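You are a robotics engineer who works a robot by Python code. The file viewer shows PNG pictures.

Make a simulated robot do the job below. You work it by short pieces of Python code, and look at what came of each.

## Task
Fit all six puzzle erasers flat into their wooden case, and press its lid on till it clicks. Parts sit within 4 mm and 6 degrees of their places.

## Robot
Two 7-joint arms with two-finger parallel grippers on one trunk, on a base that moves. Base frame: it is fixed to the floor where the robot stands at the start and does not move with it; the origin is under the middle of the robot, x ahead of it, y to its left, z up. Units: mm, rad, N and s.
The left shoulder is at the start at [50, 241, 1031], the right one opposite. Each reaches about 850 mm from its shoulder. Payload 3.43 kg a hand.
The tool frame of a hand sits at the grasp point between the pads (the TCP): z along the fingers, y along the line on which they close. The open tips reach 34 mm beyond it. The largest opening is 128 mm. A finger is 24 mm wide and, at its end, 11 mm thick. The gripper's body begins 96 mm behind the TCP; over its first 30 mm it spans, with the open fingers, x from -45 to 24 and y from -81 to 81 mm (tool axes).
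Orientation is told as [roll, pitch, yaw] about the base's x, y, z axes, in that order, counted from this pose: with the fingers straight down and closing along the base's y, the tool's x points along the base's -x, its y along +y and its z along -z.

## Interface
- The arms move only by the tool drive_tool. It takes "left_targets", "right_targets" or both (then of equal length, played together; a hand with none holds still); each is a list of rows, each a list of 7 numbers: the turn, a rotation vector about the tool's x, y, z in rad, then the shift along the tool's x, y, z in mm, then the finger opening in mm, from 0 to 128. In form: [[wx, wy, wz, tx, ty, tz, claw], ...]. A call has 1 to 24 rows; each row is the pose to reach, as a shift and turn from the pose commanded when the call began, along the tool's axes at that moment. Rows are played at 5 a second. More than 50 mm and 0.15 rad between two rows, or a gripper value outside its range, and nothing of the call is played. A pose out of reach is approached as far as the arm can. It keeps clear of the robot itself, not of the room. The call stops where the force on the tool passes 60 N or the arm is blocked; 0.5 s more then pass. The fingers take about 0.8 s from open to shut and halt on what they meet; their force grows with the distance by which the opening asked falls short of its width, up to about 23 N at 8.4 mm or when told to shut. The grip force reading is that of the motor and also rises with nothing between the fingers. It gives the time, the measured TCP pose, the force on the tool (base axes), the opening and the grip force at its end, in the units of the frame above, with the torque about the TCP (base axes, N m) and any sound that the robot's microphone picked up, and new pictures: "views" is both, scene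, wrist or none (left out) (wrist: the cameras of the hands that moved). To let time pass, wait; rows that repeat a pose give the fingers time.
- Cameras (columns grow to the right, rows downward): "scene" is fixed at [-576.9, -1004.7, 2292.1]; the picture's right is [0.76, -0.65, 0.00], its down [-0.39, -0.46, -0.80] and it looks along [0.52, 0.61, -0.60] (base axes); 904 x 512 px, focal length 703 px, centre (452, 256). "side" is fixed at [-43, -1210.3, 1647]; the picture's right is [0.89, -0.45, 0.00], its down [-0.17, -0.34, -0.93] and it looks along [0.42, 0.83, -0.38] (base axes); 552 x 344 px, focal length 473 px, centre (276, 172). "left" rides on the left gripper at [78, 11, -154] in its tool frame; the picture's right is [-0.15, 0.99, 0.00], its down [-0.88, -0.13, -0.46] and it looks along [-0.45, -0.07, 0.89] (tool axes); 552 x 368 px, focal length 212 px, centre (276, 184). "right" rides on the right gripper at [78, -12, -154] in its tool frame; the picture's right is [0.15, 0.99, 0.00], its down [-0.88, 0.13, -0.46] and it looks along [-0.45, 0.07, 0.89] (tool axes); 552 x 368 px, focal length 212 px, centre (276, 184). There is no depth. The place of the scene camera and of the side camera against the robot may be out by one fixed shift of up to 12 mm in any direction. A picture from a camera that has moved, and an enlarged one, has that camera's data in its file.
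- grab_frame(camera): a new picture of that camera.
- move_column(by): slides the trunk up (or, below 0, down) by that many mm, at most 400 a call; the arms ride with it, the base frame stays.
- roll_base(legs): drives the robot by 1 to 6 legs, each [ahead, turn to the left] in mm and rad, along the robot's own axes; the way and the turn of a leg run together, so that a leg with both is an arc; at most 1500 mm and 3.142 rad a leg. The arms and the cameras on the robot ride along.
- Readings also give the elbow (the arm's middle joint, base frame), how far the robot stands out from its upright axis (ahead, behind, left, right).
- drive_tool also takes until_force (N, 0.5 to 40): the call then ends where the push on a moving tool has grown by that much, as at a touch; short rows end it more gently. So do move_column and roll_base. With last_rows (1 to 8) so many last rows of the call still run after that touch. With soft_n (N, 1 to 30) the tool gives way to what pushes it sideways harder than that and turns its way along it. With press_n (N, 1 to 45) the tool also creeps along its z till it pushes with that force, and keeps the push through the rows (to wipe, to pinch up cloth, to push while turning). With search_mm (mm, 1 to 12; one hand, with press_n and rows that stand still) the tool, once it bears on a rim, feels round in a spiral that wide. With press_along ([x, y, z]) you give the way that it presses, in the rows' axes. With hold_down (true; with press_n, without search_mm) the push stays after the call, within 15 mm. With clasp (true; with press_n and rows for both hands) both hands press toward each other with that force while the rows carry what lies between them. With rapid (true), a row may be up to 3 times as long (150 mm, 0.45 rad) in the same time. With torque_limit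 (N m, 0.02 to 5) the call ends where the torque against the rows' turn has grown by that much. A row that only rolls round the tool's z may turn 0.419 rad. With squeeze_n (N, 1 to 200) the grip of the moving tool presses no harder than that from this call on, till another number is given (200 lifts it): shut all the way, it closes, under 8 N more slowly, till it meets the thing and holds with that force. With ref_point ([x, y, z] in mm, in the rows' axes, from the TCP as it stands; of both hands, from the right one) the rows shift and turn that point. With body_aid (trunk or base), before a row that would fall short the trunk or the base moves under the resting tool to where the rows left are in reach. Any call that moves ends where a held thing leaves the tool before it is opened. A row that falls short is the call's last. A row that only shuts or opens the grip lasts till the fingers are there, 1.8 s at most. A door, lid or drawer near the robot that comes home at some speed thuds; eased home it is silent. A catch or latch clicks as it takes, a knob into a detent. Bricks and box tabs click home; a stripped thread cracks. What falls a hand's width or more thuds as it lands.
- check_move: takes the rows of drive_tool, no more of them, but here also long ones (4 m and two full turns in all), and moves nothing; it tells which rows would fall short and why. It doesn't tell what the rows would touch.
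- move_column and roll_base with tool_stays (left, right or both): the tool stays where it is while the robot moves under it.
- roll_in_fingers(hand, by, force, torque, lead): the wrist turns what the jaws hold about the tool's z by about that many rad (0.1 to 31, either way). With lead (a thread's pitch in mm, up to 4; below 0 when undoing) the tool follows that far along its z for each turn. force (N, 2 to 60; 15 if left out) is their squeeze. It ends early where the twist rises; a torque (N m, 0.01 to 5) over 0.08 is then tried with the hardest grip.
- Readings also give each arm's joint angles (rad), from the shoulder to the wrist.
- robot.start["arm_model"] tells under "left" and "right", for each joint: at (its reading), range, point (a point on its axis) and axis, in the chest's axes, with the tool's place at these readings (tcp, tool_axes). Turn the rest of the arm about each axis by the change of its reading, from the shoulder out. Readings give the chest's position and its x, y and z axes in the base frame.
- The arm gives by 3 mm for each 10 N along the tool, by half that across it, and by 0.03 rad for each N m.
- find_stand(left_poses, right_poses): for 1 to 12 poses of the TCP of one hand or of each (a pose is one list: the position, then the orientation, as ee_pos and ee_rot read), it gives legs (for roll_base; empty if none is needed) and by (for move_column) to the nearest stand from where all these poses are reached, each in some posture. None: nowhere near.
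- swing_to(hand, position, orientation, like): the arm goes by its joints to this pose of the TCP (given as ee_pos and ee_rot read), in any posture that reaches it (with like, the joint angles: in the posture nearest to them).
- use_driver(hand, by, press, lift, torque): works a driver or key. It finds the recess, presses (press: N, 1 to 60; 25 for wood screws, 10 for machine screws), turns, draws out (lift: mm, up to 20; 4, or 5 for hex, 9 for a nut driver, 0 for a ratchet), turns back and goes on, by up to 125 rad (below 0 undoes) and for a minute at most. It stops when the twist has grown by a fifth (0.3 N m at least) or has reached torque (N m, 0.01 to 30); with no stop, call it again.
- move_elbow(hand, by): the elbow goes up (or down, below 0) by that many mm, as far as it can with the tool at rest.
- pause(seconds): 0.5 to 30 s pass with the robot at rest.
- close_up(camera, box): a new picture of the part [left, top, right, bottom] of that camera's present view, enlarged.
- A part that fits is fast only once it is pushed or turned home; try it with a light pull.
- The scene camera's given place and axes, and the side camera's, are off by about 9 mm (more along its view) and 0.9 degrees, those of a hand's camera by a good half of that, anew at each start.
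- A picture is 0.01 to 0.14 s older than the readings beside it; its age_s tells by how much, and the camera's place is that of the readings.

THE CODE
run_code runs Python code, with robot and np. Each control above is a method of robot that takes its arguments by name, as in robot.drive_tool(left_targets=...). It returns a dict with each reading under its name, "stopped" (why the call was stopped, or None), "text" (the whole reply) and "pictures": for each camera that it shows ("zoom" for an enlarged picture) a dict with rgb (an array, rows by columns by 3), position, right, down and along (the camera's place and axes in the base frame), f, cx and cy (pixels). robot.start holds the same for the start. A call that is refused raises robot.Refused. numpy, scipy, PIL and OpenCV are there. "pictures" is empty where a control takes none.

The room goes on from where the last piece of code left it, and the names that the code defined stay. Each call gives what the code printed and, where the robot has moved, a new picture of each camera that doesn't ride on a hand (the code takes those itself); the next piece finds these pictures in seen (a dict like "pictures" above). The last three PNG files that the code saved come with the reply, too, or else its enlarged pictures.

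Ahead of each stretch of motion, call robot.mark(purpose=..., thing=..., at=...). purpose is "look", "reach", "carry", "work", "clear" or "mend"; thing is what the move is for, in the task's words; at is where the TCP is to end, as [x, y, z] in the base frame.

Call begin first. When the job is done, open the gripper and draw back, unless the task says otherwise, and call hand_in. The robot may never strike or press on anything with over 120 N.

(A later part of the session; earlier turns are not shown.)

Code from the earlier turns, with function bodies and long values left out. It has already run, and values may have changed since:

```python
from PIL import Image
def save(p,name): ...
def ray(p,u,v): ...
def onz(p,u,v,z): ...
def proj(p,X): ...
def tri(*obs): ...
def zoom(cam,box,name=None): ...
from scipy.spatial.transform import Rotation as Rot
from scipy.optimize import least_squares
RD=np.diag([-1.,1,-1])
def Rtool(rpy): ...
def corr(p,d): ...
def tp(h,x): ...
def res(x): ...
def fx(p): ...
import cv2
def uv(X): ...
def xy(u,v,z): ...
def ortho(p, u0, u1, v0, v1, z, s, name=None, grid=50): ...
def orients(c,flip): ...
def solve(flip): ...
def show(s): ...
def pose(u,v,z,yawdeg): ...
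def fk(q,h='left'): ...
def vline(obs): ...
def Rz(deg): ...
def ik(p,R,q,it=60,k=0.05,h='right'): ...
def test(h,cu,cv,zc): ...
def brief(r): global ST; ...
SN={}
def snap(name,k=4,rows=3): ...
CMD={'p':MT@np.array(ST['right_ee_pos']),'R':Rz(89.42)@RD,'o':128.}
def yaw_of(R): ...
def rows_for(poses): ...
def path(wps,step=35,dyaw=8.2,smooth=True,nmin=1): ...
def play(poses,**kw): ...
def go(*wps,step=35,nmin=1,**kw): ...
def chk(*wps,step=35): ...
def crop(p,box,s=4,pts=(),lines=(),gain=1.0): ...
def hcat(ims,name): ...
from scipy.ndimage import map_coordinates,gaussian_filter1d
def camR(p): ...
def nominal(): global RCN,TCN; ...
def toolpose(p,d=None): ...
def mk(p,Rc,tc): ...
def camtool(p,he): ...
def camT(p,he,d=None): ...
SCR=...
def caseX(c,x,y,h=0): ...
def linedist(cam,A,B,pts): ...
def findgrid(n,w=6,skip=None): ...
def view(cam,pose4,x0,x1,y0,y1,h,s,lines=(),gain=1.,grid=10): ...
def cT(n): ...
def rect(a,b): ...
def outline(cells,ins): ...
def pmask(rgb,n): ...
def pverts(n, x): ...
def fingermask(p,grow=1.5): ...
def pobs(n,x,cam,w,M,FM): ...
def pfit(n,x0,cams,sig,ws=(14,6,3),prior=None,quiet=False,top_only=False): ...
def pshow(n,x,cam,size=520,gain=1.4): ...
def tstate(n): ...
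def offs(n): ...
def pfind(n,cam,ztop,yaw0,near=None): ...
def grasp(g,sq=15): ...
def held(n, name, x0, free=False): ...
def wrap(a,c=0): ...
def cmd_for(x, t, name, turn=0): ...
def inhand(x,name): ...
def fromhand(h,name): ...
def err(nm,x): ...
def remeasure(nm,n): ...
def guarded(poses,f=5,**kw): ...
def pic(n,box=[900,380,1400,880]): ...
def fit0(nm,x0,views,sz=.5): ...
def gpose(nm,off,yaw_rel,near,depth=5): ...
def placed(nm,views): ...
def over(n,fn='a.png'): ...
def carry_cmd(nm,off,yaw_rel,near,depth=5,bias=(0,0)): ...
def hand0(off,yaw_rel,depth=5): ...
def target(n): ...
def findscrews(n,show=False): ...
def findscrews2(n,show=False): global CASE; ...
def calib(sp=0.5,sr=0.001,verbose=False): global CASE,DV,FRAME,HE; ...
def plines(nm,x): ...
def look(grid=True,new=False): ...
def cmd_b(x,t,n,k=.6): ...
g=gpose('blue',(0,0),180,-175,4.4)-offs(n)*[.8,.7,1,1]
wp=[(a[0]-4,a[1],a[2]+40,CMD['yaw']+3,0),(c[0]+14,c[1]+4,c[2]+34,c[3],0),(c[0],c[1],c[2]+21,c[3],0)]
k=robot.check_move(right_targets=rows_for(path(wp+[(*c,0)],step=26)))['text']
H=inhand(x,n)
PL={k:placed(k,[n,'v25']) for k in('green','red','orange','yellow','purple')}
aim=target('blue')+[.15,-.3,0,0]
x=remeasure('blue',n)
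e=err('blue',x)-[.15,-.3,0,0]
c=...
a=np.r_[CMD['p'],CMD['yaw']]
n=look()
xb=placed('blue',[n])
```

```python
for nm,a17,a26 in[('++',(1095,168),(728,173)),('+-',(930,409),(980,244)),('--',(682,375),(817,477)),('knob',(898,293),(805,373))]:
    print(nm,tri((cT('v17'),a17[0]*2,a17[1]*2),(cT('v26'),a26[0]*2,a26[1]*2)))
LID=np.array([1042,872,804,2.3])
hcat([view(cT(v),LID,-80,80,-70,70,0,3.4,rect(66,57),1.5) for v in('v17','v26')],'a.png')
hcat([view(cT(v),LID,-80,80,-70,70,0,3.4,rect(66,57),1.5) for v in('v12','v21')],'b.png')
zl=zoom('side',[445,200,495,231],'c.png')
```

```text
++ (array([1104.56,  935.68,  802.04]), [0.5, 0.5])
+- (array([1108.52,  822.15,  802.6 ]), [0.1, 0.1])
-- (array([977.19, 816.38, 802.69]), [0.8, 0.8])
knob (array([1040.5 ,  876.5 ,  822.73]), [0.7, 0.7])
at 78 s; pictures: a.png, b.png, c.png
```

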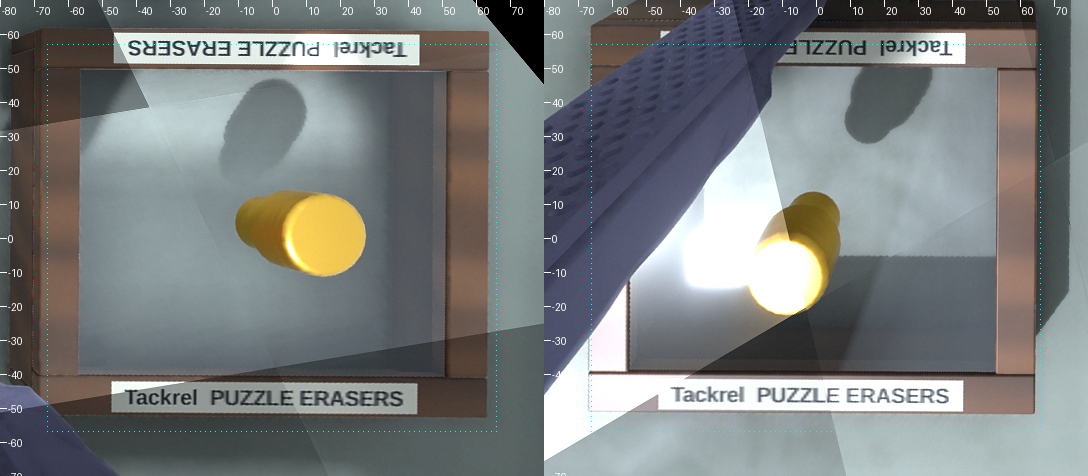

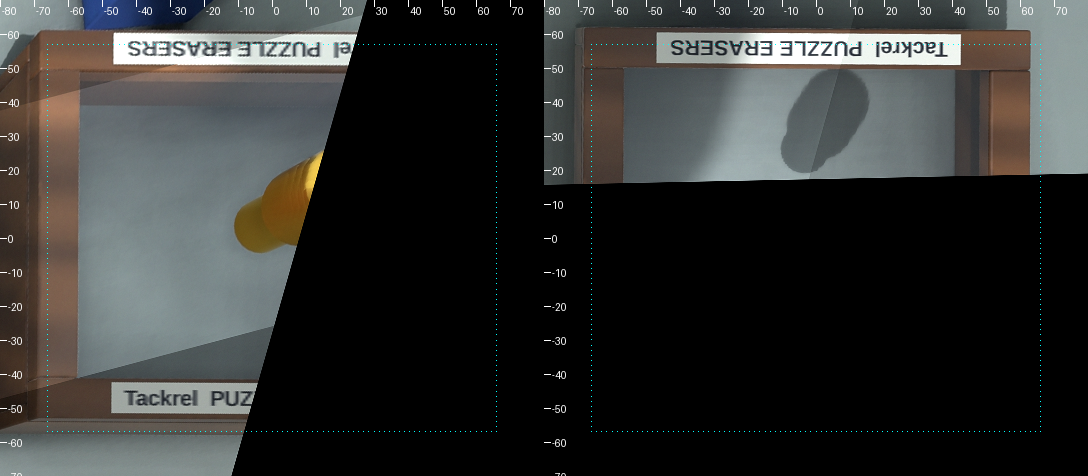

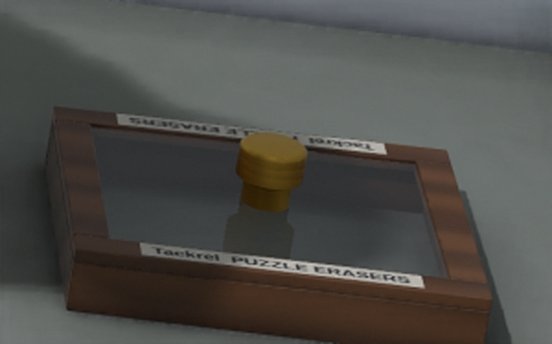

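```python
LID=np.array([1040.6,876.2,802.3,2.2]);OF=np.array([0,-.5,.6,-.1]);a=np.r_[CMD['p'],CMD['yaw']]
g=np.array([LID[0],LID[1],LID[2]+3.3+34,LID[3]-90])-OF
robot.mark(purpose='reach',thing='lid',at=list(xy(*g[:3])))
go((a[0]+2,a[1],a[2]+28,a[3],62),(a[0]+150,a[1]-12,890,g[3],40),(g[0]-20,g[1]+1,886,g[3],40),(g[0],g[1],864,g[3],40),step=32)
n=look(grid=False)
def lfit(x0,cams,sig,ws=(10,5,3),kinds=('out','win')):
    # x: u,v,z,yaw, outer a,b, window a,b, tiltx,tilty
    x=np.array(x0,float);pr=x.copy();sig=np.array(sig,float)
    def ends(x):
        R=Rot.from_rotvec(np.radians([x[8],x[9],0])).as_matrix()@Rz(x[3]);E=np.array(rect(x[4],x[5])+rect(x[6],x[7]))
        return np.concatenate([E,np.zeros((8,2,1))],2)@R.T+x[:3]
    for w in ws:
        O=[]
        for cam in cams:
            FM=fingermask(cam,3);E=ends(x);o=[]
            for k in range(8):
                if ('out' if k<4 else 'win') not in kinds:continue
                d3=E[k,1]-E[k,0];no=np.array([d3[1],-d3[0],0])*(1 if k<4 else -1)
                if k<4 and (cam['position']-E[k,0])@no>0:continue   # only true outlines
                q=proj(cam,E[k]);d=q[1]-q[0];L=np.linalg.norm(d);d/=L;nn=np.array([-d[1],d[0]])
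                for t in np.arange(8,L-8,8):
                    c=q[0]+t*d
                    if min(c)<w+8 or c[0]>2200-w or c[1]>1096-w or FM[int(c[1]),int(c[0])]:continue
                    if min(c[0]%552,-c[0]%552,c[1]%368,-c[1]%368)<w+3:continue
                    s=np.arange(-w-2,w+2.01,.25);P=c+s[:,None]*nn;PP_=(P[:,None]+np.arange(-3,4)[None,:,None]*d-.5).astype(np.float32)
                    p_=cv2.remap(cam['rgb'],PP_[...,0],PP_[...,1],cv2.INTER_LINEAR).astype(float).mean(1)
                    gr=np.linalg.norm(gaussian_filter1d(p_,3,axis=0,order=1),axis=1);j=8+gr[8:-8].argmax()
                    if gr[j]>1.2 and 8<j<len(s)-9:o.append((k,P[j]))
            O.append(o)
        def f(x):
            E=ends(x);r=[(x-pr)/sig]
            for c,o in zip(cams,O):
                if not o:continue
                q=proj(c,E)[[k[0] for k in o]];P=np.array([k[1] for k in o])-q[:,0];d=q[:,1]-q[:,0];d/=np.linalg.norm(d,axis=1)[:,None]
                e=P[:,0]*d[:,1]-P[:,1]*d[:,0];sc=w/5;r.append(np.sign(e)*sc*np.sqrt(np.log1p((e/sc)**2)))
            return np.concatenate(r)
        s=least_squares(f,x,x_scale=np.minimum(sig,1));x=s.x
    print('lid',x,'sd',np.sqrt(np.diag(np.linalg.inv(s.jac.T@s.jac))),[np.bincount([k[0] for k in o],minlength=8) for o in O],'rms %.2f'%np.sqrt(np.mean(s.fun[10:]**2)));return x
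LX=lfit([*LID,65.7,56.7,54.3,45.3,0,0],[cT(v) for v in('v17','v26',n)],[9,9,3,5,2,2,2,2,.001,.001])
LX1=lfit(LX,[cT(n)],[9,9,1,5,.3,.3,.3,.3,.001,.001])
view(cT(n),LX1[:4],-78,78,-68,68,0,6.5,rect(*LX1[4:6])+rect(*LX1[6:8]),1.5).save('a.png')
ci=[(11*np.cos(t),11*np.sin(t)) for t in np.linspace(0,2*np.pi,25)]
view(cT(n),LX1[:4],-30,30,-25,25,20,10,list(zip(ci[:-1],ci[1:])),1.2).save('b.png')
```

```text
t 80.8 stop None | uvz [1040.1   875.36  864.5 ] rpy [ -0.11   0.06 -87.91] | F [-0.56  0.29  0.1 ] T [0.02 0.01 0.01] open 39.5 g 0.0
  q [ 0.7   1.4  -0.79  1.2  -1.67  1.45 -0.29] elbow [ 943.38  593.23 1138.  ] chest [ 400.09  492.71 1181.4 ]
  > right joints allow a turn about the tool's z of: [3.316, -2.618]
  cmd [1040.6  876.7  864. ] -87.7 meas-cmd [-0.5  -1.34  0.5 ] 12 rows
snap v31 5.7s [ 849. 1104.  736.] [0. 0. 0.] False
 tilt [-0.16  0.03] tip [1040.11  876.8   830.24] offs [-0.49  0.1   0.24 -0.01]
lid [1040.47  876.1   802.79    1.92   66.19   56.16   54.7    47.04    0.     -0.  ] sd [0.02 0.02 0.04 0.02 0.03 0.03 0.02 0.03 0.   0.  ] [array([42, 67, 56,  0, 34, 12, 48, 54]), array([63, 23,  0,  3, 43, 50, 26,  0]), array([21, 31,  0, 43, 18, 24, 52, 28])] rms 0.51
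lid [1040.56  876.22  802.04    1.99   66.31   56.18   54.31   47.      0.     -0.  ] sd [0.05 0.17 0.49 0.05 0.16 0.15 0.13 0.12 0.   0.  ] [array([19, 32,  0, 43, 18, 24, 50, 28])] rms 0.38
at 81 s; pictures: scene, side, a.png, b.png
```

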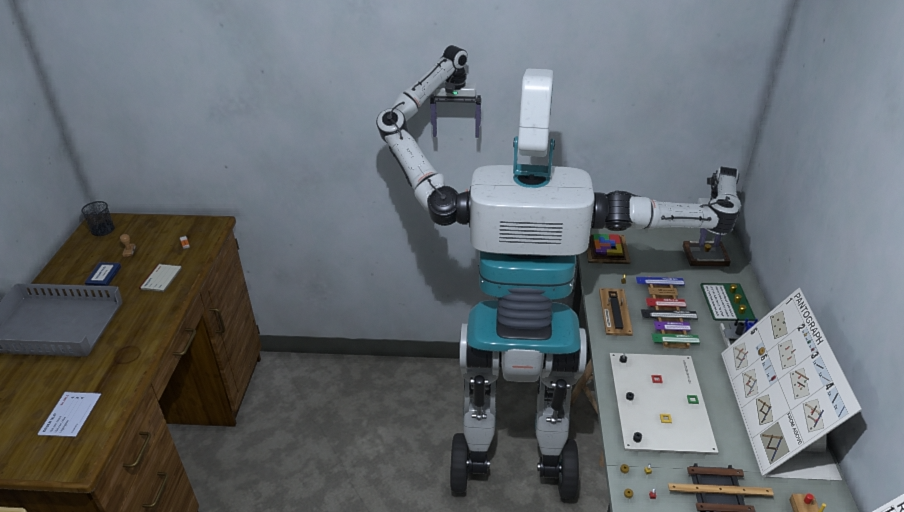

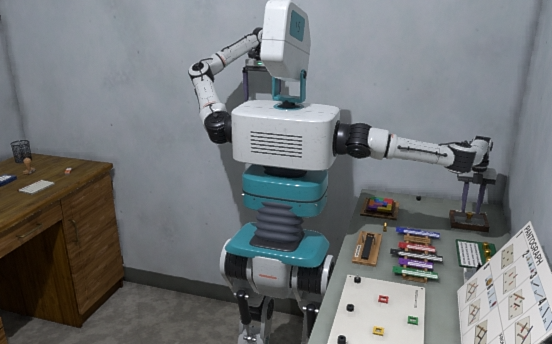

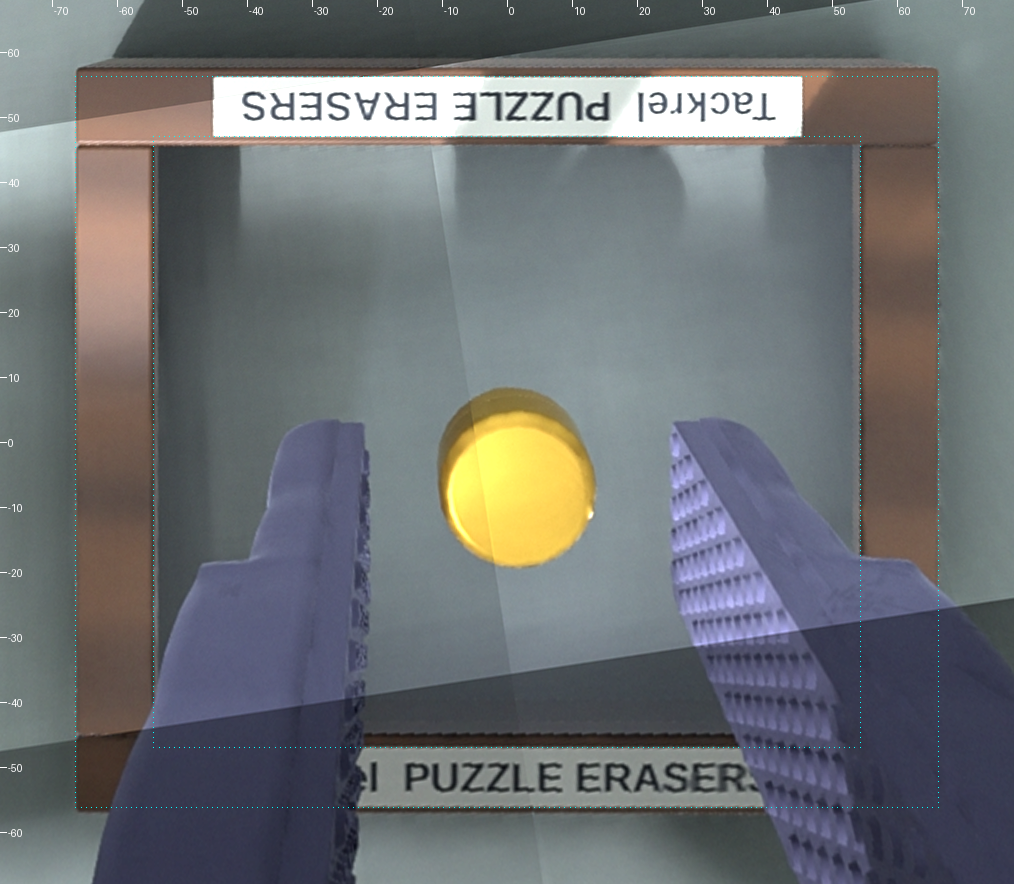

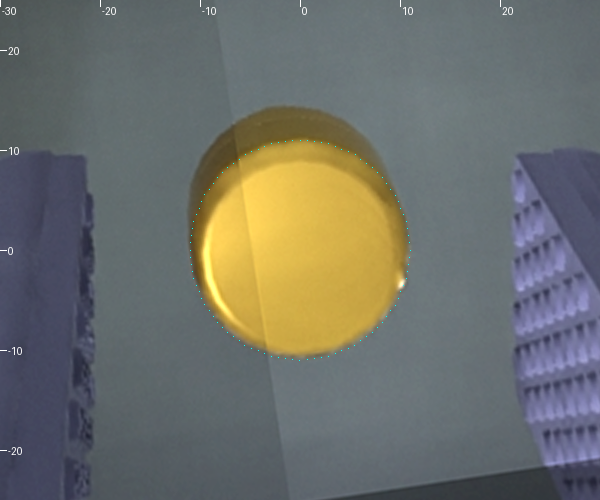

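```python
g=np.r_[LX1[:2],802.3+3.3+34,LX1[3]-90]-offs(n);a=np.r_[CMD['p'],CMD['yaw']]
play([(*(a+(g-a)*t),40) for t in(.45,.8,1)]+[(*g,0)],squeeze_n=200);assert 18<ST['right_opening']<24
n=look(grid=False);LX2=lfit(LX1,[cT(n)],[9,9,1,5,.05,.05,.2,.05,.001,.001])
R_,t_=toolpose(SN[n]);HL=np.r_[R_.T@(LX2[:3]-t_),wrap(LX2[3]-yaw_of(R_))];print('in hand',HL)
def lidfrom(n):
    R,t=toolpose(SN[n],DV.get(n));return np.r_[t+R@HL[:3],HL[3]+yaw_of(R),LX2[4:8],0,0]
def ltarget(): return np.r_[CASE[:2],CASE[2]+23.5,CASE[3]+90]
t=ltarget();yw=t[3]-HL[3];OF=np.array([-.2,.2,.6,-.1]);c=np.r_[t[:3]-Rz(yw)@RD@HL[:3],yw]-OF;a=CMD['p'].copy();print(c)
wp=[(a[0]-3,a[1],a[2]+50,CMD['yaw']+3,0),(c[0]+4,c[1],c[2]+44,c[3],0),(c[0],c[1],c[2]+22,c[3],0),(c[0],c[1],c[2]+13.5,c[3],0)]
P=np.r_[path(wp[:3],step=26),[wp[3]]]
k=robot.check_move(right_targets=rows_for(P))['text'];print(k);assert 'every row' in k
robot.mark(purpose='carry',thing='lid',at=list(xy(*c[:3])))
play(P)
n=look(grid=False,new=True);s=findscrews2(n,True);over(n)
zoom('side',[350,187,414,227],'b.png')
```

```text
t 82.3 stop None | uvz [1041.24  876.05  838.3 ] rpy [  0.    -0.06 -88.2 ] | F [0.  0.  0.8] T [0.02 0.05 0.  ] open 20.9 g 22.2
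  q [ 0.67  1.37 -0.8   1.17 -1.67  1.4  -0.29] elbow [ 945.44  593.83 1129.7 ] chest [ 400.16  492.78 1181.4 ]
  > right joints allow a turn about the tool's z of: [3.316, -2.618]
  cmd [1041.04  876.12  839.36] -87.99 meas-cmd [ 0.2  -0.07 -1.06] 4 rows
snap v32 6.3s [ 849. 1104.  736.] [0. 0. 0.] False
 tilt [-0.04 -0.07] tip [1040.18  876.78  805.  ] offs [-0.86  0.66 -0.36 -0.17]
lid [1040.17  876.46  802.04    2.06   66.29   56.19   54.26   47.02    0.     -0.  ] sd [0.02 0.06 0.13 0.04 0.04 0.05 0.05 0.04 0.   0.  ] [array([10, 40,  0, 54,  6, 29, 53, 29])] rms 0.29
in hand [-0.32 -0.02 36.96 90.23]
[702.34 896.74 851.33  -0.21]
every row is in reach
t 86.2 stop None | uvz [700.92 897.31 865.3 ] rpy [ 0.    0.34 -0.42] | F [ 1.22  0.9  -1.1 ] T [-0.01 -0.01 -0.02] open 20.9 g 23.1
  q [ 0.81  1.02 -0.9   1.97 -1.91  1.7  -0.78] elbow [ 899.61  674.46 1070.4 ] chest [ 400.09  492.85 1181.4 ]
  > right joints allow a turn about the tool's z of: [3.84, -2.269]
  cmd [702.34 896.74 864.83] -0.21 meas-cmd [-1.41  0.57  0.47] 17 rows
snap v33 6.4s [ 849. 1104.  736.] [0. 0. 0.] False
 tilt [-0.24 -0.15] tip [701.06 896.8  831.67] offs [-1.27  0.06  0.84 -0.18]
    v33 (-1, -1) [ 0.47 -0.69] 3044
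    v33 (-1, 1) [ 0.48 -1.04] 3006
at 86 s; pictures: scene, side, a.png, b.png
```

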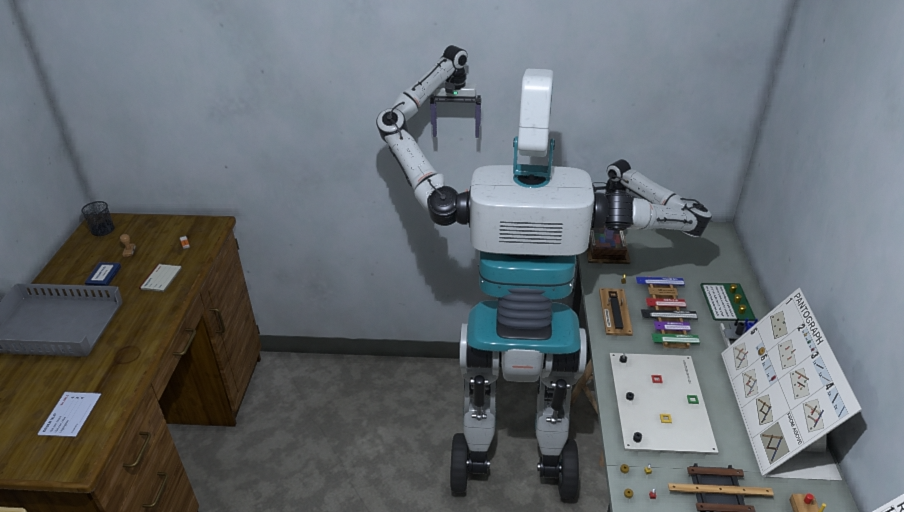

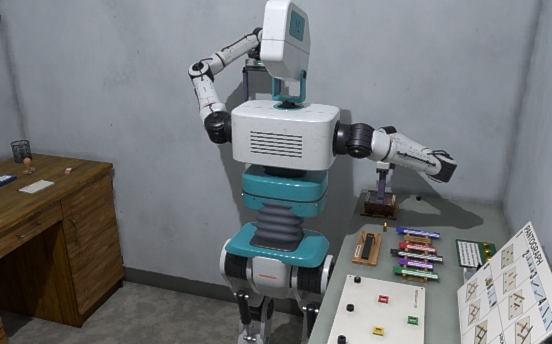

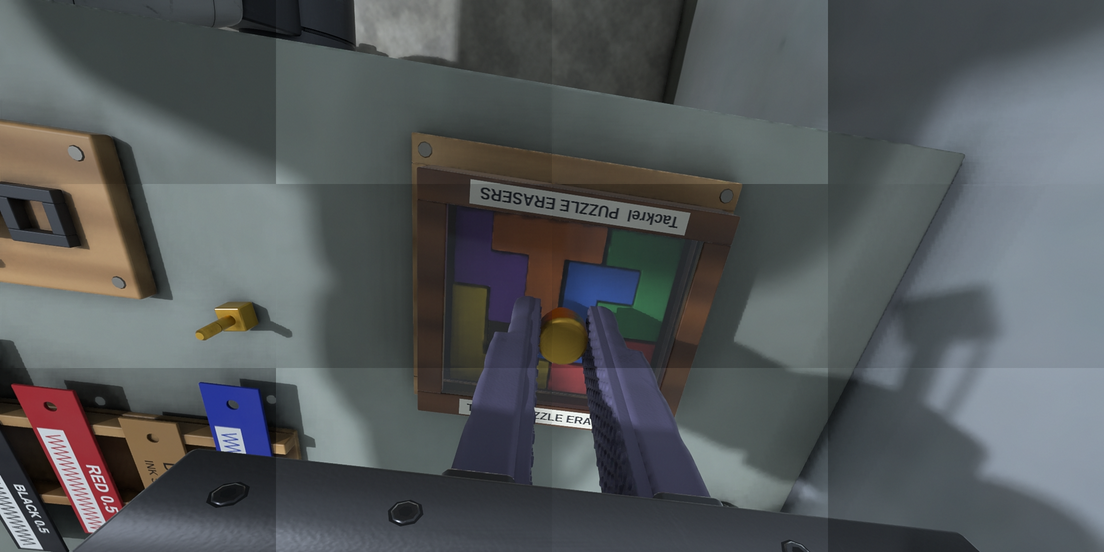

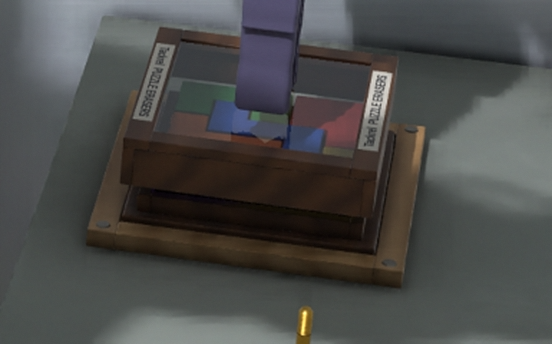

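```python
SCR[n]=s;calib()
def lmeas(n):
    x=lfit(lidfrom(n),[cT(n)],[9,9,1,5,.05,.05,.2,.05,3,3],ws=(5,3));e=x[:4]-ltarget();print('LID ERR',e,'from hand',lidfrom(n)[:4]-ltarget(),'offs',offs(n));return x
lx=lmeas(n)
view(cT('v30'),CASE,-64,64,-10,72,10,8,rect(51.3,60.3)+rect(45.3,54.3),1.8).save('a.png')
view(cT(n),CASE,-55,55,-60,60,17.3,8,plines('blue',xb)+plines('orange',PL['orange'])+plines('yellow',PL['yellow']),2).save('b.png')
```

```text
cost 111.7 n 648 HE [-0.22 -0.24  0.05] [-5.85 -4.07  5.23] frame [702.97 897.82 791.48  -0.03] case shift [-0.09 -0.06 -0.01] [-0.5  -0.93 -0.05]
lid [700.99 897.94 829.09  89.75  66.27  56.2   54.43  47.03  -1.02   0.27] sd [0.06 0.07 0.13 0.04 0.05 0.05 0.06 0.04 0.21 0.12] [array([10, 41,  0, 48,  6, 30, 55, 40])] rms 0.32
LID ERR [-1.47  1.05 14.1  -0.16] from hand [-1.44  0.66 13.9  -0.08] offs [-1.61  0.84  1.02 -0.18]
at 86 s; pictures: a.png, b.png
```

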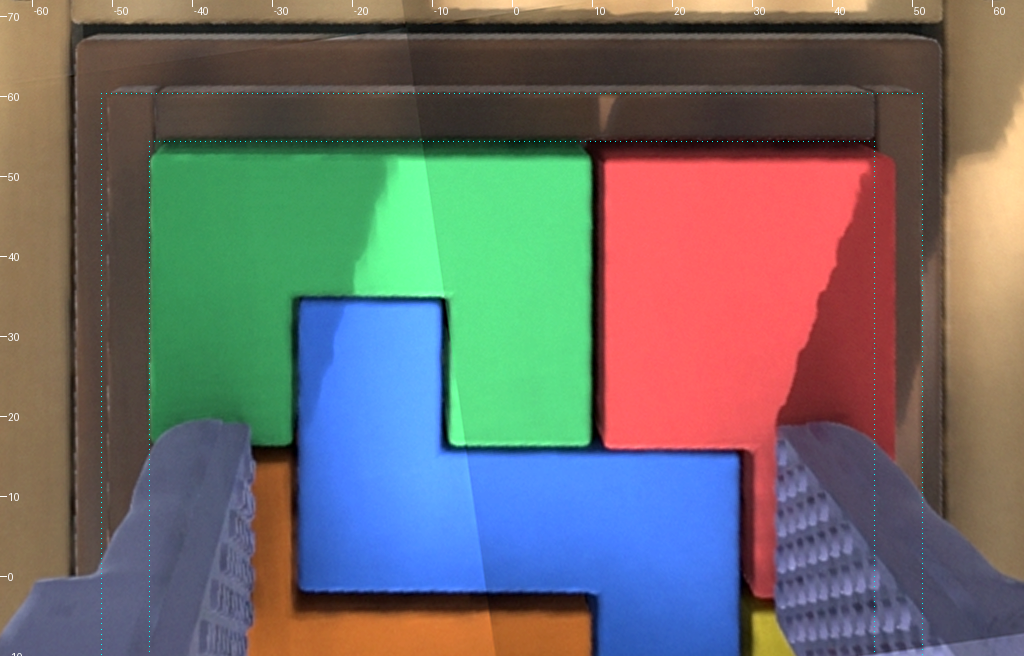

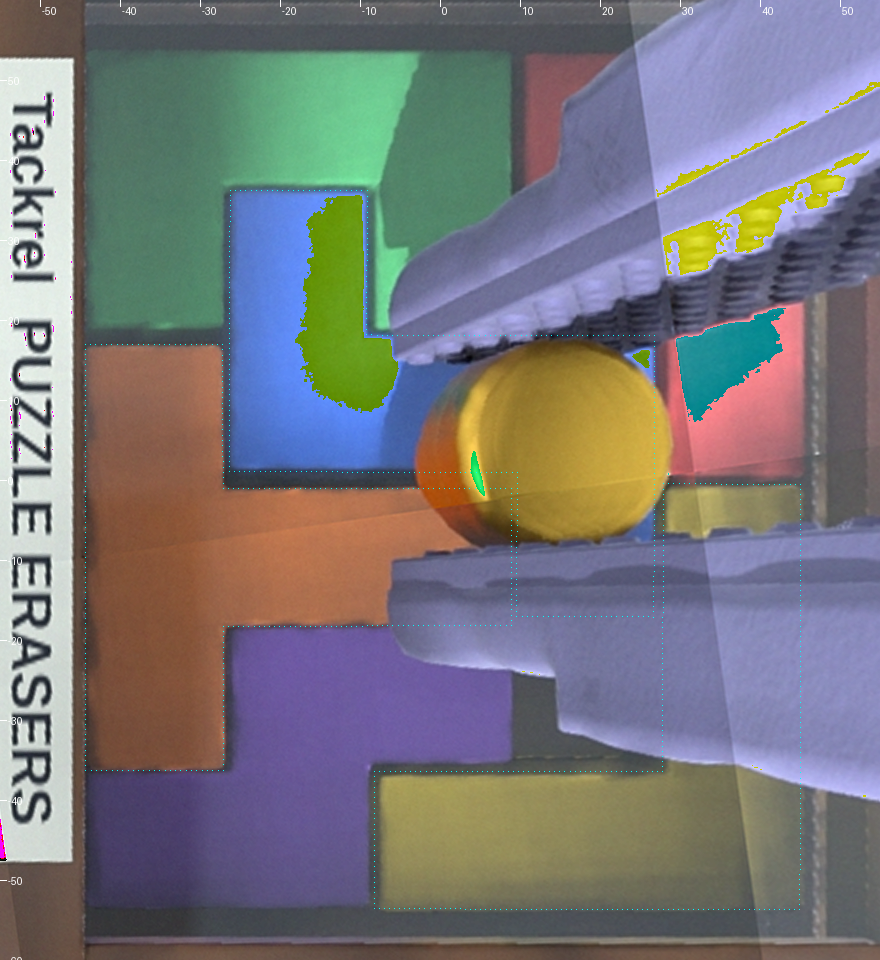

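```python
e=lx[:4]-ltarget();a=np.r_[CMD['p'],CMD['yaw']]
go((a[0]+1.2,a[1]-.6,a[2]-2.2,a[3]+.12,0))
def llook():
    n=look(grid=False);s=findscrews2(n)
    if s: SCR[n]=s;calib()
    return n,lmeas(n)
n,lx=llook();e=(lx[:4]+lidfrom(n)[:4])/2-ltarget()
if np.abs(e[:2]).max()<.8:
    a=np.r_[CMD['p'],CMD['yaw']];c=a-e*[.6,.6,1,.5]
    r=guarded([(c[0],c[1],c[2]+h,c[3],0) for h in(9.5,6.5,3.5,.5)],f=7)
    n,lx=llook()
zoom('side',[350,187,414,227],'b.png');
```

```text
t 86.7 stop None | uvz [703.15 895.15 862.7 ] rpy [ 0.    0.29 -0.53] | F [-1.06 -0.05 -0.7 ] T [ 0.    0.01 -0.02] open 20.9 g 23.1
  q [ 0.8   1.03 -0.9   1.97 -1.92  1.69 -0.78] elbow [ 902.77  672.93 1068.6 ] chest [ 400.23  492.85 1181.4 ]
  > right joints allow a turn about the tool's z of: [3.84, -2.269]
  cmd [703.54 896.14 862.63] -0.09 meas-cmd [-0.38 -0.99  0.07] 1 rows
snap v34 8.0s [ 849. 1104.  736.] [0. 0. 0.] False
 tilt [-0.24 -0.02] tip [703.13 897.25 830.19] offs [-0.4   1.11  1.56 -0.42]
cost 115.2 n 658 HE [-0.22 -0.24  0.06] [-5.82 -4.07  5.15] frame [702.99 897.85 791.57  -0.04] case shift [-0.09 -0.06 -0.01] [-0.5  -0.93 -0.05]
lid [702.42 896.88 827.05  89.69  66.27  56.2   54.43  47.03  -0.91   0.27] sd [0.06 0.07 0.13 0.04 0.05 0.05 0.06 0.04 0.21 0.12] [array([10, 41,  0, 48,  6, 30, 55, 40])] rms 0.33
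LID ERR [-0.07 -0.04 11.98 -0.22] from hand [-0.01 -0.42 11.7  -0.13] offs [-1.35  0.39  1.11 -0.37]
t 87.9 stop None | uvz [702.74 896.15 851.3 ] rpy [ 0.   -0.11 -0.25] | F [ 0.7  -0.29  1.1 ] T [-0.09 -0.02 -0.04] open 20.9 g 22.9
  q [ 0.79  1.02 -0.92  1.96 -1.94  1.67 -0.79] elbow [ 901.24  670.05 1066.7 ] chest [ 400.16  492.78 1181.4 ]
  > right joints allow a turn about the tool's z of: [4.014, -2.269]
  cmd [703.56 896.28 851.29] -0.0 meas-cmd [-0.82 -0.13  0.01] 4 rows
snap v35 7.0s [ 849. 1104.  736.] [0. 0. 0.] False
 tilt [ 0.1  -0.09] tip [702.16 895.5  819.13] offs [-1.4  -0.77  1.84 -0.17]
cost 118.8 n 668 HE [-0.22 -0.24  0.05] [-5.84 -4.06  5.21] frame [702.98 897.81 791.53  -0.04] case shift [-0.09 -0.05 -0.01] [-0.5  -0.93 -0.05]
lid [702.93 896.86 815.89  90.05  66.27  56.2   54.3   47.03  -0.05  -0.11] sd [0.06 0.1  0.15 0.04 0.05 0.05 0.05 0.04 0.3  0.12] [array([10, 36,  0, 44,  6, 30, 53, 38])] rms 0.36
LID ERR [ 0.45 -0.02  0.85  0.14] from hand [ 0.45 -0.07  0.89  0.18] offs [-0.95  0.56  1.6  -0.13]
at 88 s; pictures: scene, side, b.png
```

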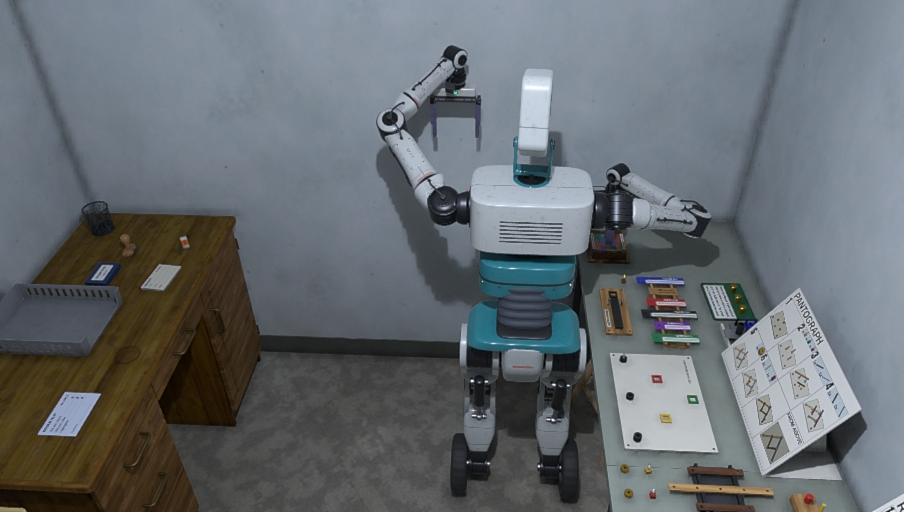

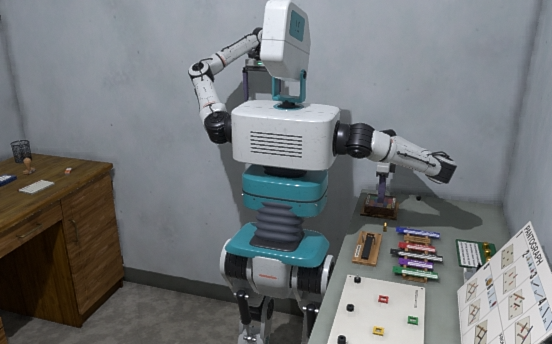

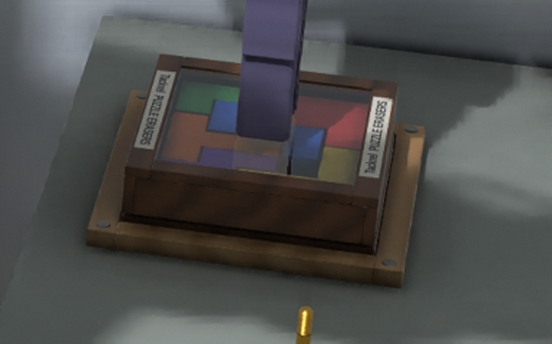

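```python
robot.mark(purpose='work',thing='lid',at=list(xy(*(CMD['p']-[0,0,2]))))
r=robot.drive_tool(right_targets=[[0,0,0,0,0,0,0]]*6,press_n=25);brief(r)
n,lx=llook();zoom('side',[350,187,414,227],'b.png');
```

```text
t 89.3 stop None | uvz [703.67 896.35 849.1 ] rpy [ 0.11 -0.11 -0.25] | F [ 0.92 -4.4  23.3 ] T [-0.26  0.01  0.02] open 20.9 g 22.9
  q [ 0.78  1.02 -0.92  1.95 -1.95  1.66 -0.79] elbow [ 899.73  672.9  1062.7 ] chest [ 400.28  490.94 1180.6 ]
  > right joints allow a turn about the tool's z of: [4.014, -2.269]
  > heard: snap
snap v36 7.5s [ 849. 1104.  736.] [0. 0. 0.] False
 tilt [0.12 0.08] tip [702.77 896.92 816.1 ] offs [-0.79  0.64 -1.2  -0.21]
cost 119.7 n 678 HE [-0.23 -0.24  0.05] [-5.84 -4.07  5.22] frame [702.98 897.82 791.52  -0.04] case shift [-0.09 -0.05 -0.01] [-0.49 -0.93 -0.05]
lid [703.33 896.91 814.63  90.04  66.28  56.2   54.33  47.03  -0.04  -0.1 ] sd [0.06 0.1  0.15 0.04 0.05 0.05 0.06 0.04 0.29 0.12] [array([10, 34,  0, 46,  6, 29, 55, 42])] rms 0.35
LID ERR [ 0.84  0.03 -0.4   0.12] from hand [ 0.73 -0.02 -1.93  0.17] offs [-0.68  0.6  -1.23 -0.14]
at 89 s; pictures: scene, side, b.png
```

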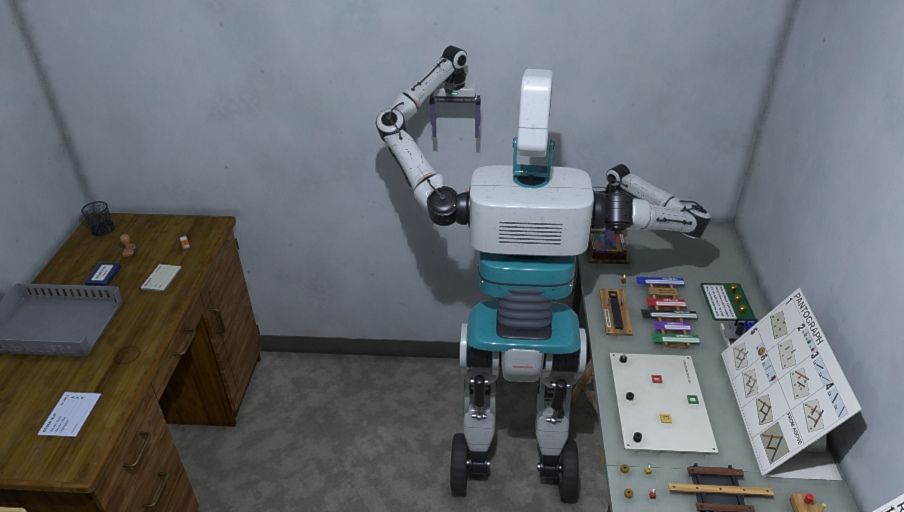

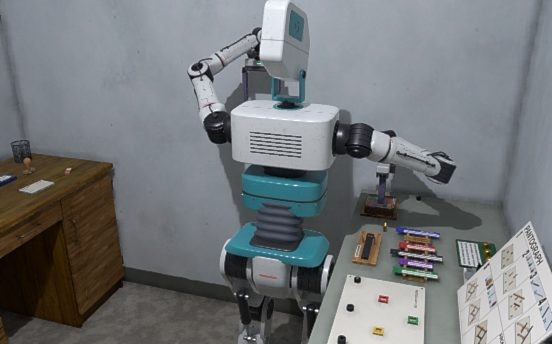

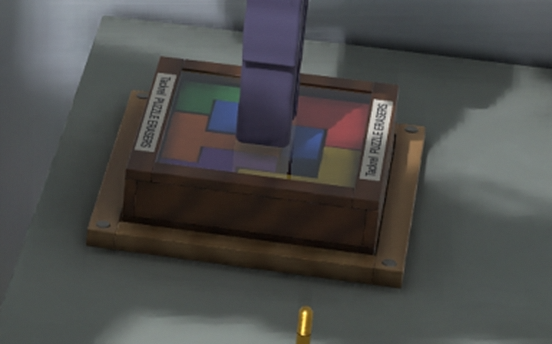

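```python
zA=zoom('side',[358,203,402,222])
robot.mark(purpose='work',thing='lid',at=list(np.array(ST['right_ee_pos'])+[0,0,3]))
r=robot.drive_tool(right_targets=[[0,0,0,0,0,-1.7,0],[0,0,0,0,0,-3.4,0]]);brief(r)
n,lx=llook();zB=zoom('side',[358,203,402,222])
hcat([Image.fromarray(np.clip(z['rgb']*2.2,0,255).astype(np.uint8)) for z in(zA,zB)],'a.png')
```

```text
t 89.9 stop None | uvz [703.67 896.35 849.1 ] rpy [ 0.11 -0.11 -0.25] | F [ 1.43 -3.49 16.3 ] T [-0.18 -0.05 -0.05] open 20.9 g 22.8
  q [ 0.78  1.02 -0.92  1.96 -1.94  1.66 -0.79] elbow [ 899.73  672.9  1062.7 ] chest [ 401.08  492.84 1181.2 ]
  > right joints allow a turn about the tool's z of: [4.014, -2.269]
snap v37 7.1s [ 849. 1104.  736.] [0. 0. 0.] False
 tilt [0.12 0.07] tip [702.76 896.88 816.19] offs [-0.8   0.6  -1.1  -0.21]
cost 120.7 n 688 HE [-0.23 -0.24  0.05] [-5.85 -4.07  5.23] frame [702.97 897.81 791.52  -0.04] case shift [-0.09 -0.05 -0.01] [-0.49 -0.93 -0.05]
lid [703.29 896.96 814.66  90.03  66.28  56.2   54.32  47.04  -0.07  -0.09] sd [0.06 0.1  0.15 0.04 0.05 0.05 0.05 0.04 0.28 0.12] [array([10, 36,  0, 44,  6, 29, 55, 42])] rms 0.34
LID ERR [ 0.81  0.07 -0.36  0.11] from hand [ 0.69  0.01 -1.89  0.17] offs [-0.72  0.63 -1.2  -0.14]
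at 90 s; pictures: scene, side, a.png
```

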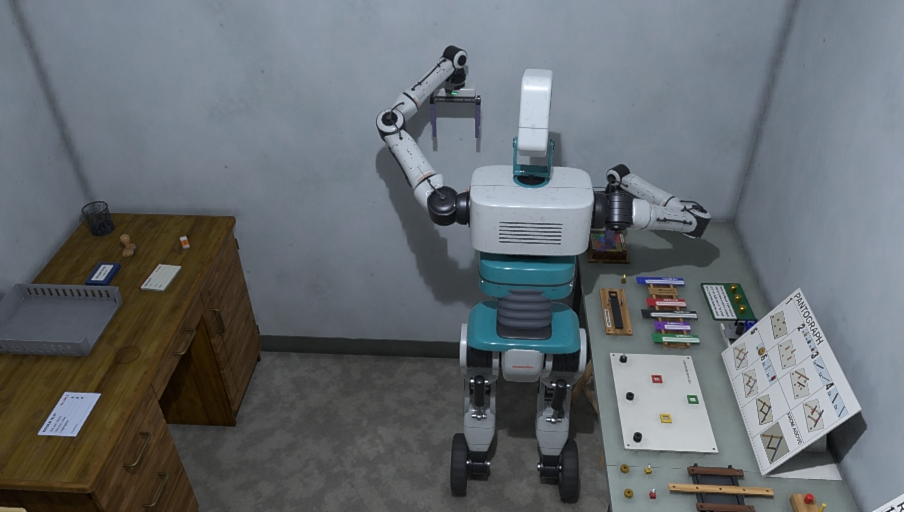

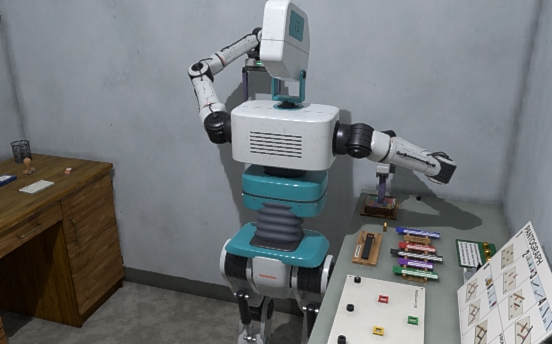

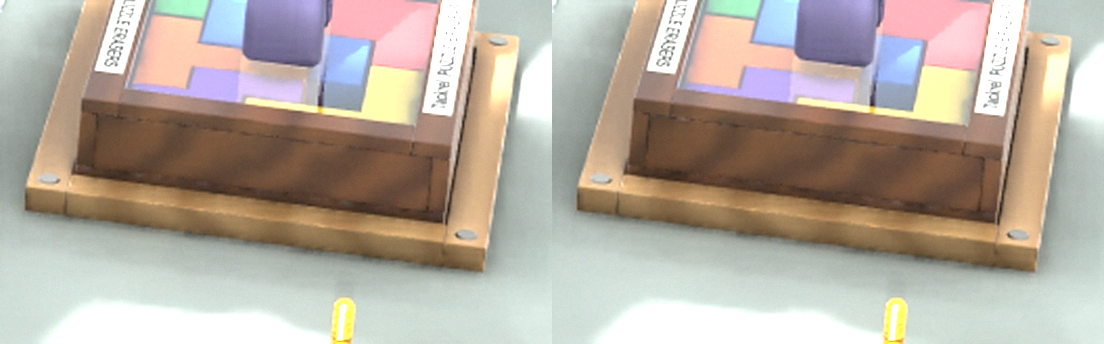

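```python
r=robot.drive_tool(right_targets=[[0,0,0,0,0,-4.5,0],[0,0,0,0,0,-7,0],[0,0,0,0,0,-9,0]]);brief(r)
n,lx=llook();zB=zoom('side',[358,203,402,222])
hcat([Image.fromarray(np.clip(z['rgb']*2.2,0,255).astype(np.uint8)) for z in(zA,zB)],'a.png')
hcat([crop(SN[v],[800,250,1520,870],.75,gain=2.) for v in('v37',n)],'b.png')
```

```text
t 90.7 stop None | uvz [703.67 896.49 849.2 ] rpy [ 0.   -0.11 -0.25] | F [ 0.27 -0.85 -2.5 ] T [ 0.07 -0.02 -0.01] open 20.9 g 23.1
  q [ 0.78  1.02 -0.92  1.96 -1.94  1.66 -0.79] elbow [ 899.73  672.9  1062.7 ] chest [ 401.21  492.13 1180.9 ]
  > right joints allow a turn about the tool's z of: [4.014, -2.269]
snap v38 8.6s [ 849. 1104.  736.] [0. 0. 0.] False
 tilt [0.12 0.05] tip [702.76 896.96 816.19] offs [-0.8   0.68 -1.11 -0.21]
cost 121.6 n 698 HE [-0.23 -0.24  0.05] [-5.85 -4.07  5.24] frame [702.97 897.81 791.52  -0.04] case shift [-0.09 -0.05 -0.01] [-0.49 -0.93 -0.05]
lid [703.29 896.96 814.7   90.03  66.28  56.2   54.3   47.04   0.01  -0.07] sd [0.06 0.09 0.14 0.04 0.05 0.05 0.05 0.04 0.28 0.12] [array([10, 36,  0, 44,  6, 29, 55, 43])] rms 0.34
LID ERR [ 0.81  0.08 -0.32  0.12] from hand [ 0.68  0.04 -1.83  0.17] offs [-0.73  0.66 -1.14 -0.14]
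at 91 s; pictures: scene, side, a.png, b.png
```

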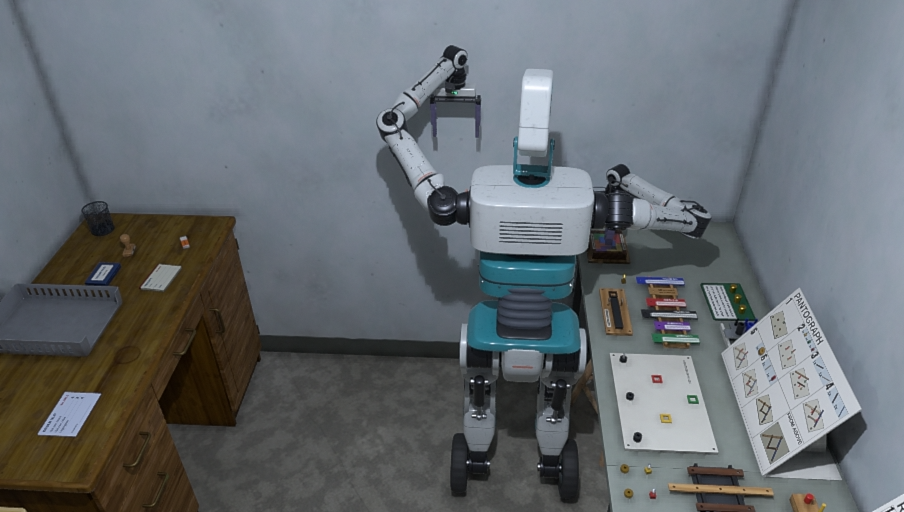

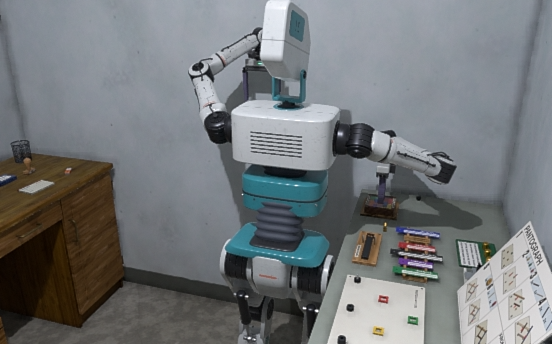

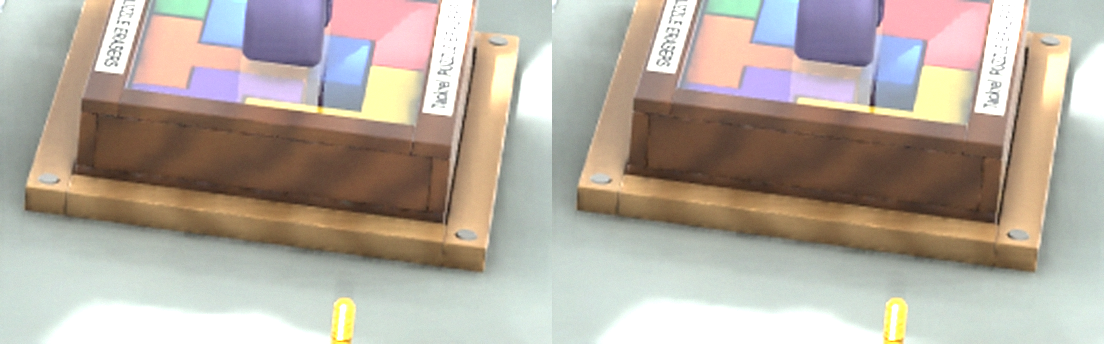

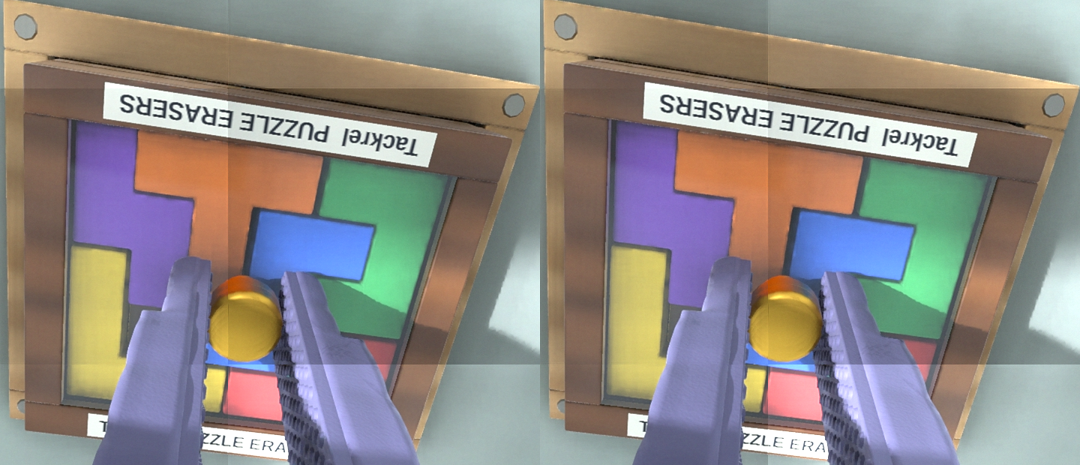

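```python
CMD['p']=np.array([703.6,896.3,850.]);a=np.r_[CMD['p'],CMD['yaw']]
robot.mark(purpose='clear',thing='lid',at=list(xy(a[0],a[1]-15,a[2]+110)))
play([(*a,40),(a[0],a[1],a[2]+20,a[3],70),(a[0],a[1]-3,a[2]+52,a[3],110),(a[0],a[1]-9,a[2]+85,a[3],128),(a[0],a[1]-15,a[2]+110,a[3],128)])
n=look(grid=False);SCR[n]=findscrews2(n);calib()
lx=lfit(lx,[cT(n)],[9,9,2,5,.05,.05,.2,.05,3,3],ws=(4,3));print(lx[:4]-ltarget())
over(n);zoom('side',[350,187,414,227],'b.png');zoom('scene',[575,205,745,300],'c.png');
```

```text
t 92.6 stop None | uvz [705.11 879.92 961.4 ] rpy [ 0.17 -0.06 -0.25] | F [-0.14  0.14  0.4 ] T [0.03 0.01 0.  ] open 127.8 g 0.0
  q [ 1.07  1.1  -0.92  2.08 -1.67  1.84 -0.69] elbow [ 916.02  678.94 1117.4 ] chest [ 401.28  492.06 1181.2 ]
  > right joints allow a turn about the tool's z of: [3.665, -2.269]
  cmd [703.6 881.3 960. ] -0.0 meas-cmd [ 1.51 -1.38  1.4 ] 5 rows
snap v39 9.8s [ 849. 1104.  736.] [0. 0. 0.] False
 tilt [0.05 0.13] tip [704.2  880.22 927.1 ] offs [ 0.6  -1.08  1.1  -0.1 ]
cost 123.2 n 710 HE [-0.23 -0.24  0.05] [-5.85 -4.07  5.22] frame [702.97 897.81 791.5   -0.04] case shift [-0.09 -0.05 -0.01] [-0.49 -0.93 -0.05]
lid [703.23 897.   814.14  90.11  66.29  56.21  53.96  47.03  -0.02   0.26] sd [0.08 0.09 0.37 0.08 0.05 0.05 0.1  0.04 0.31 0.3 ] [array([39, 29,  0, 19, 29, 28, 32, 33])] rms 0.45
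[ 0.75  0.12 -0.87  0.2 ]
at 93 s; pictures: scene, side, a.png, b.png, c.png
```

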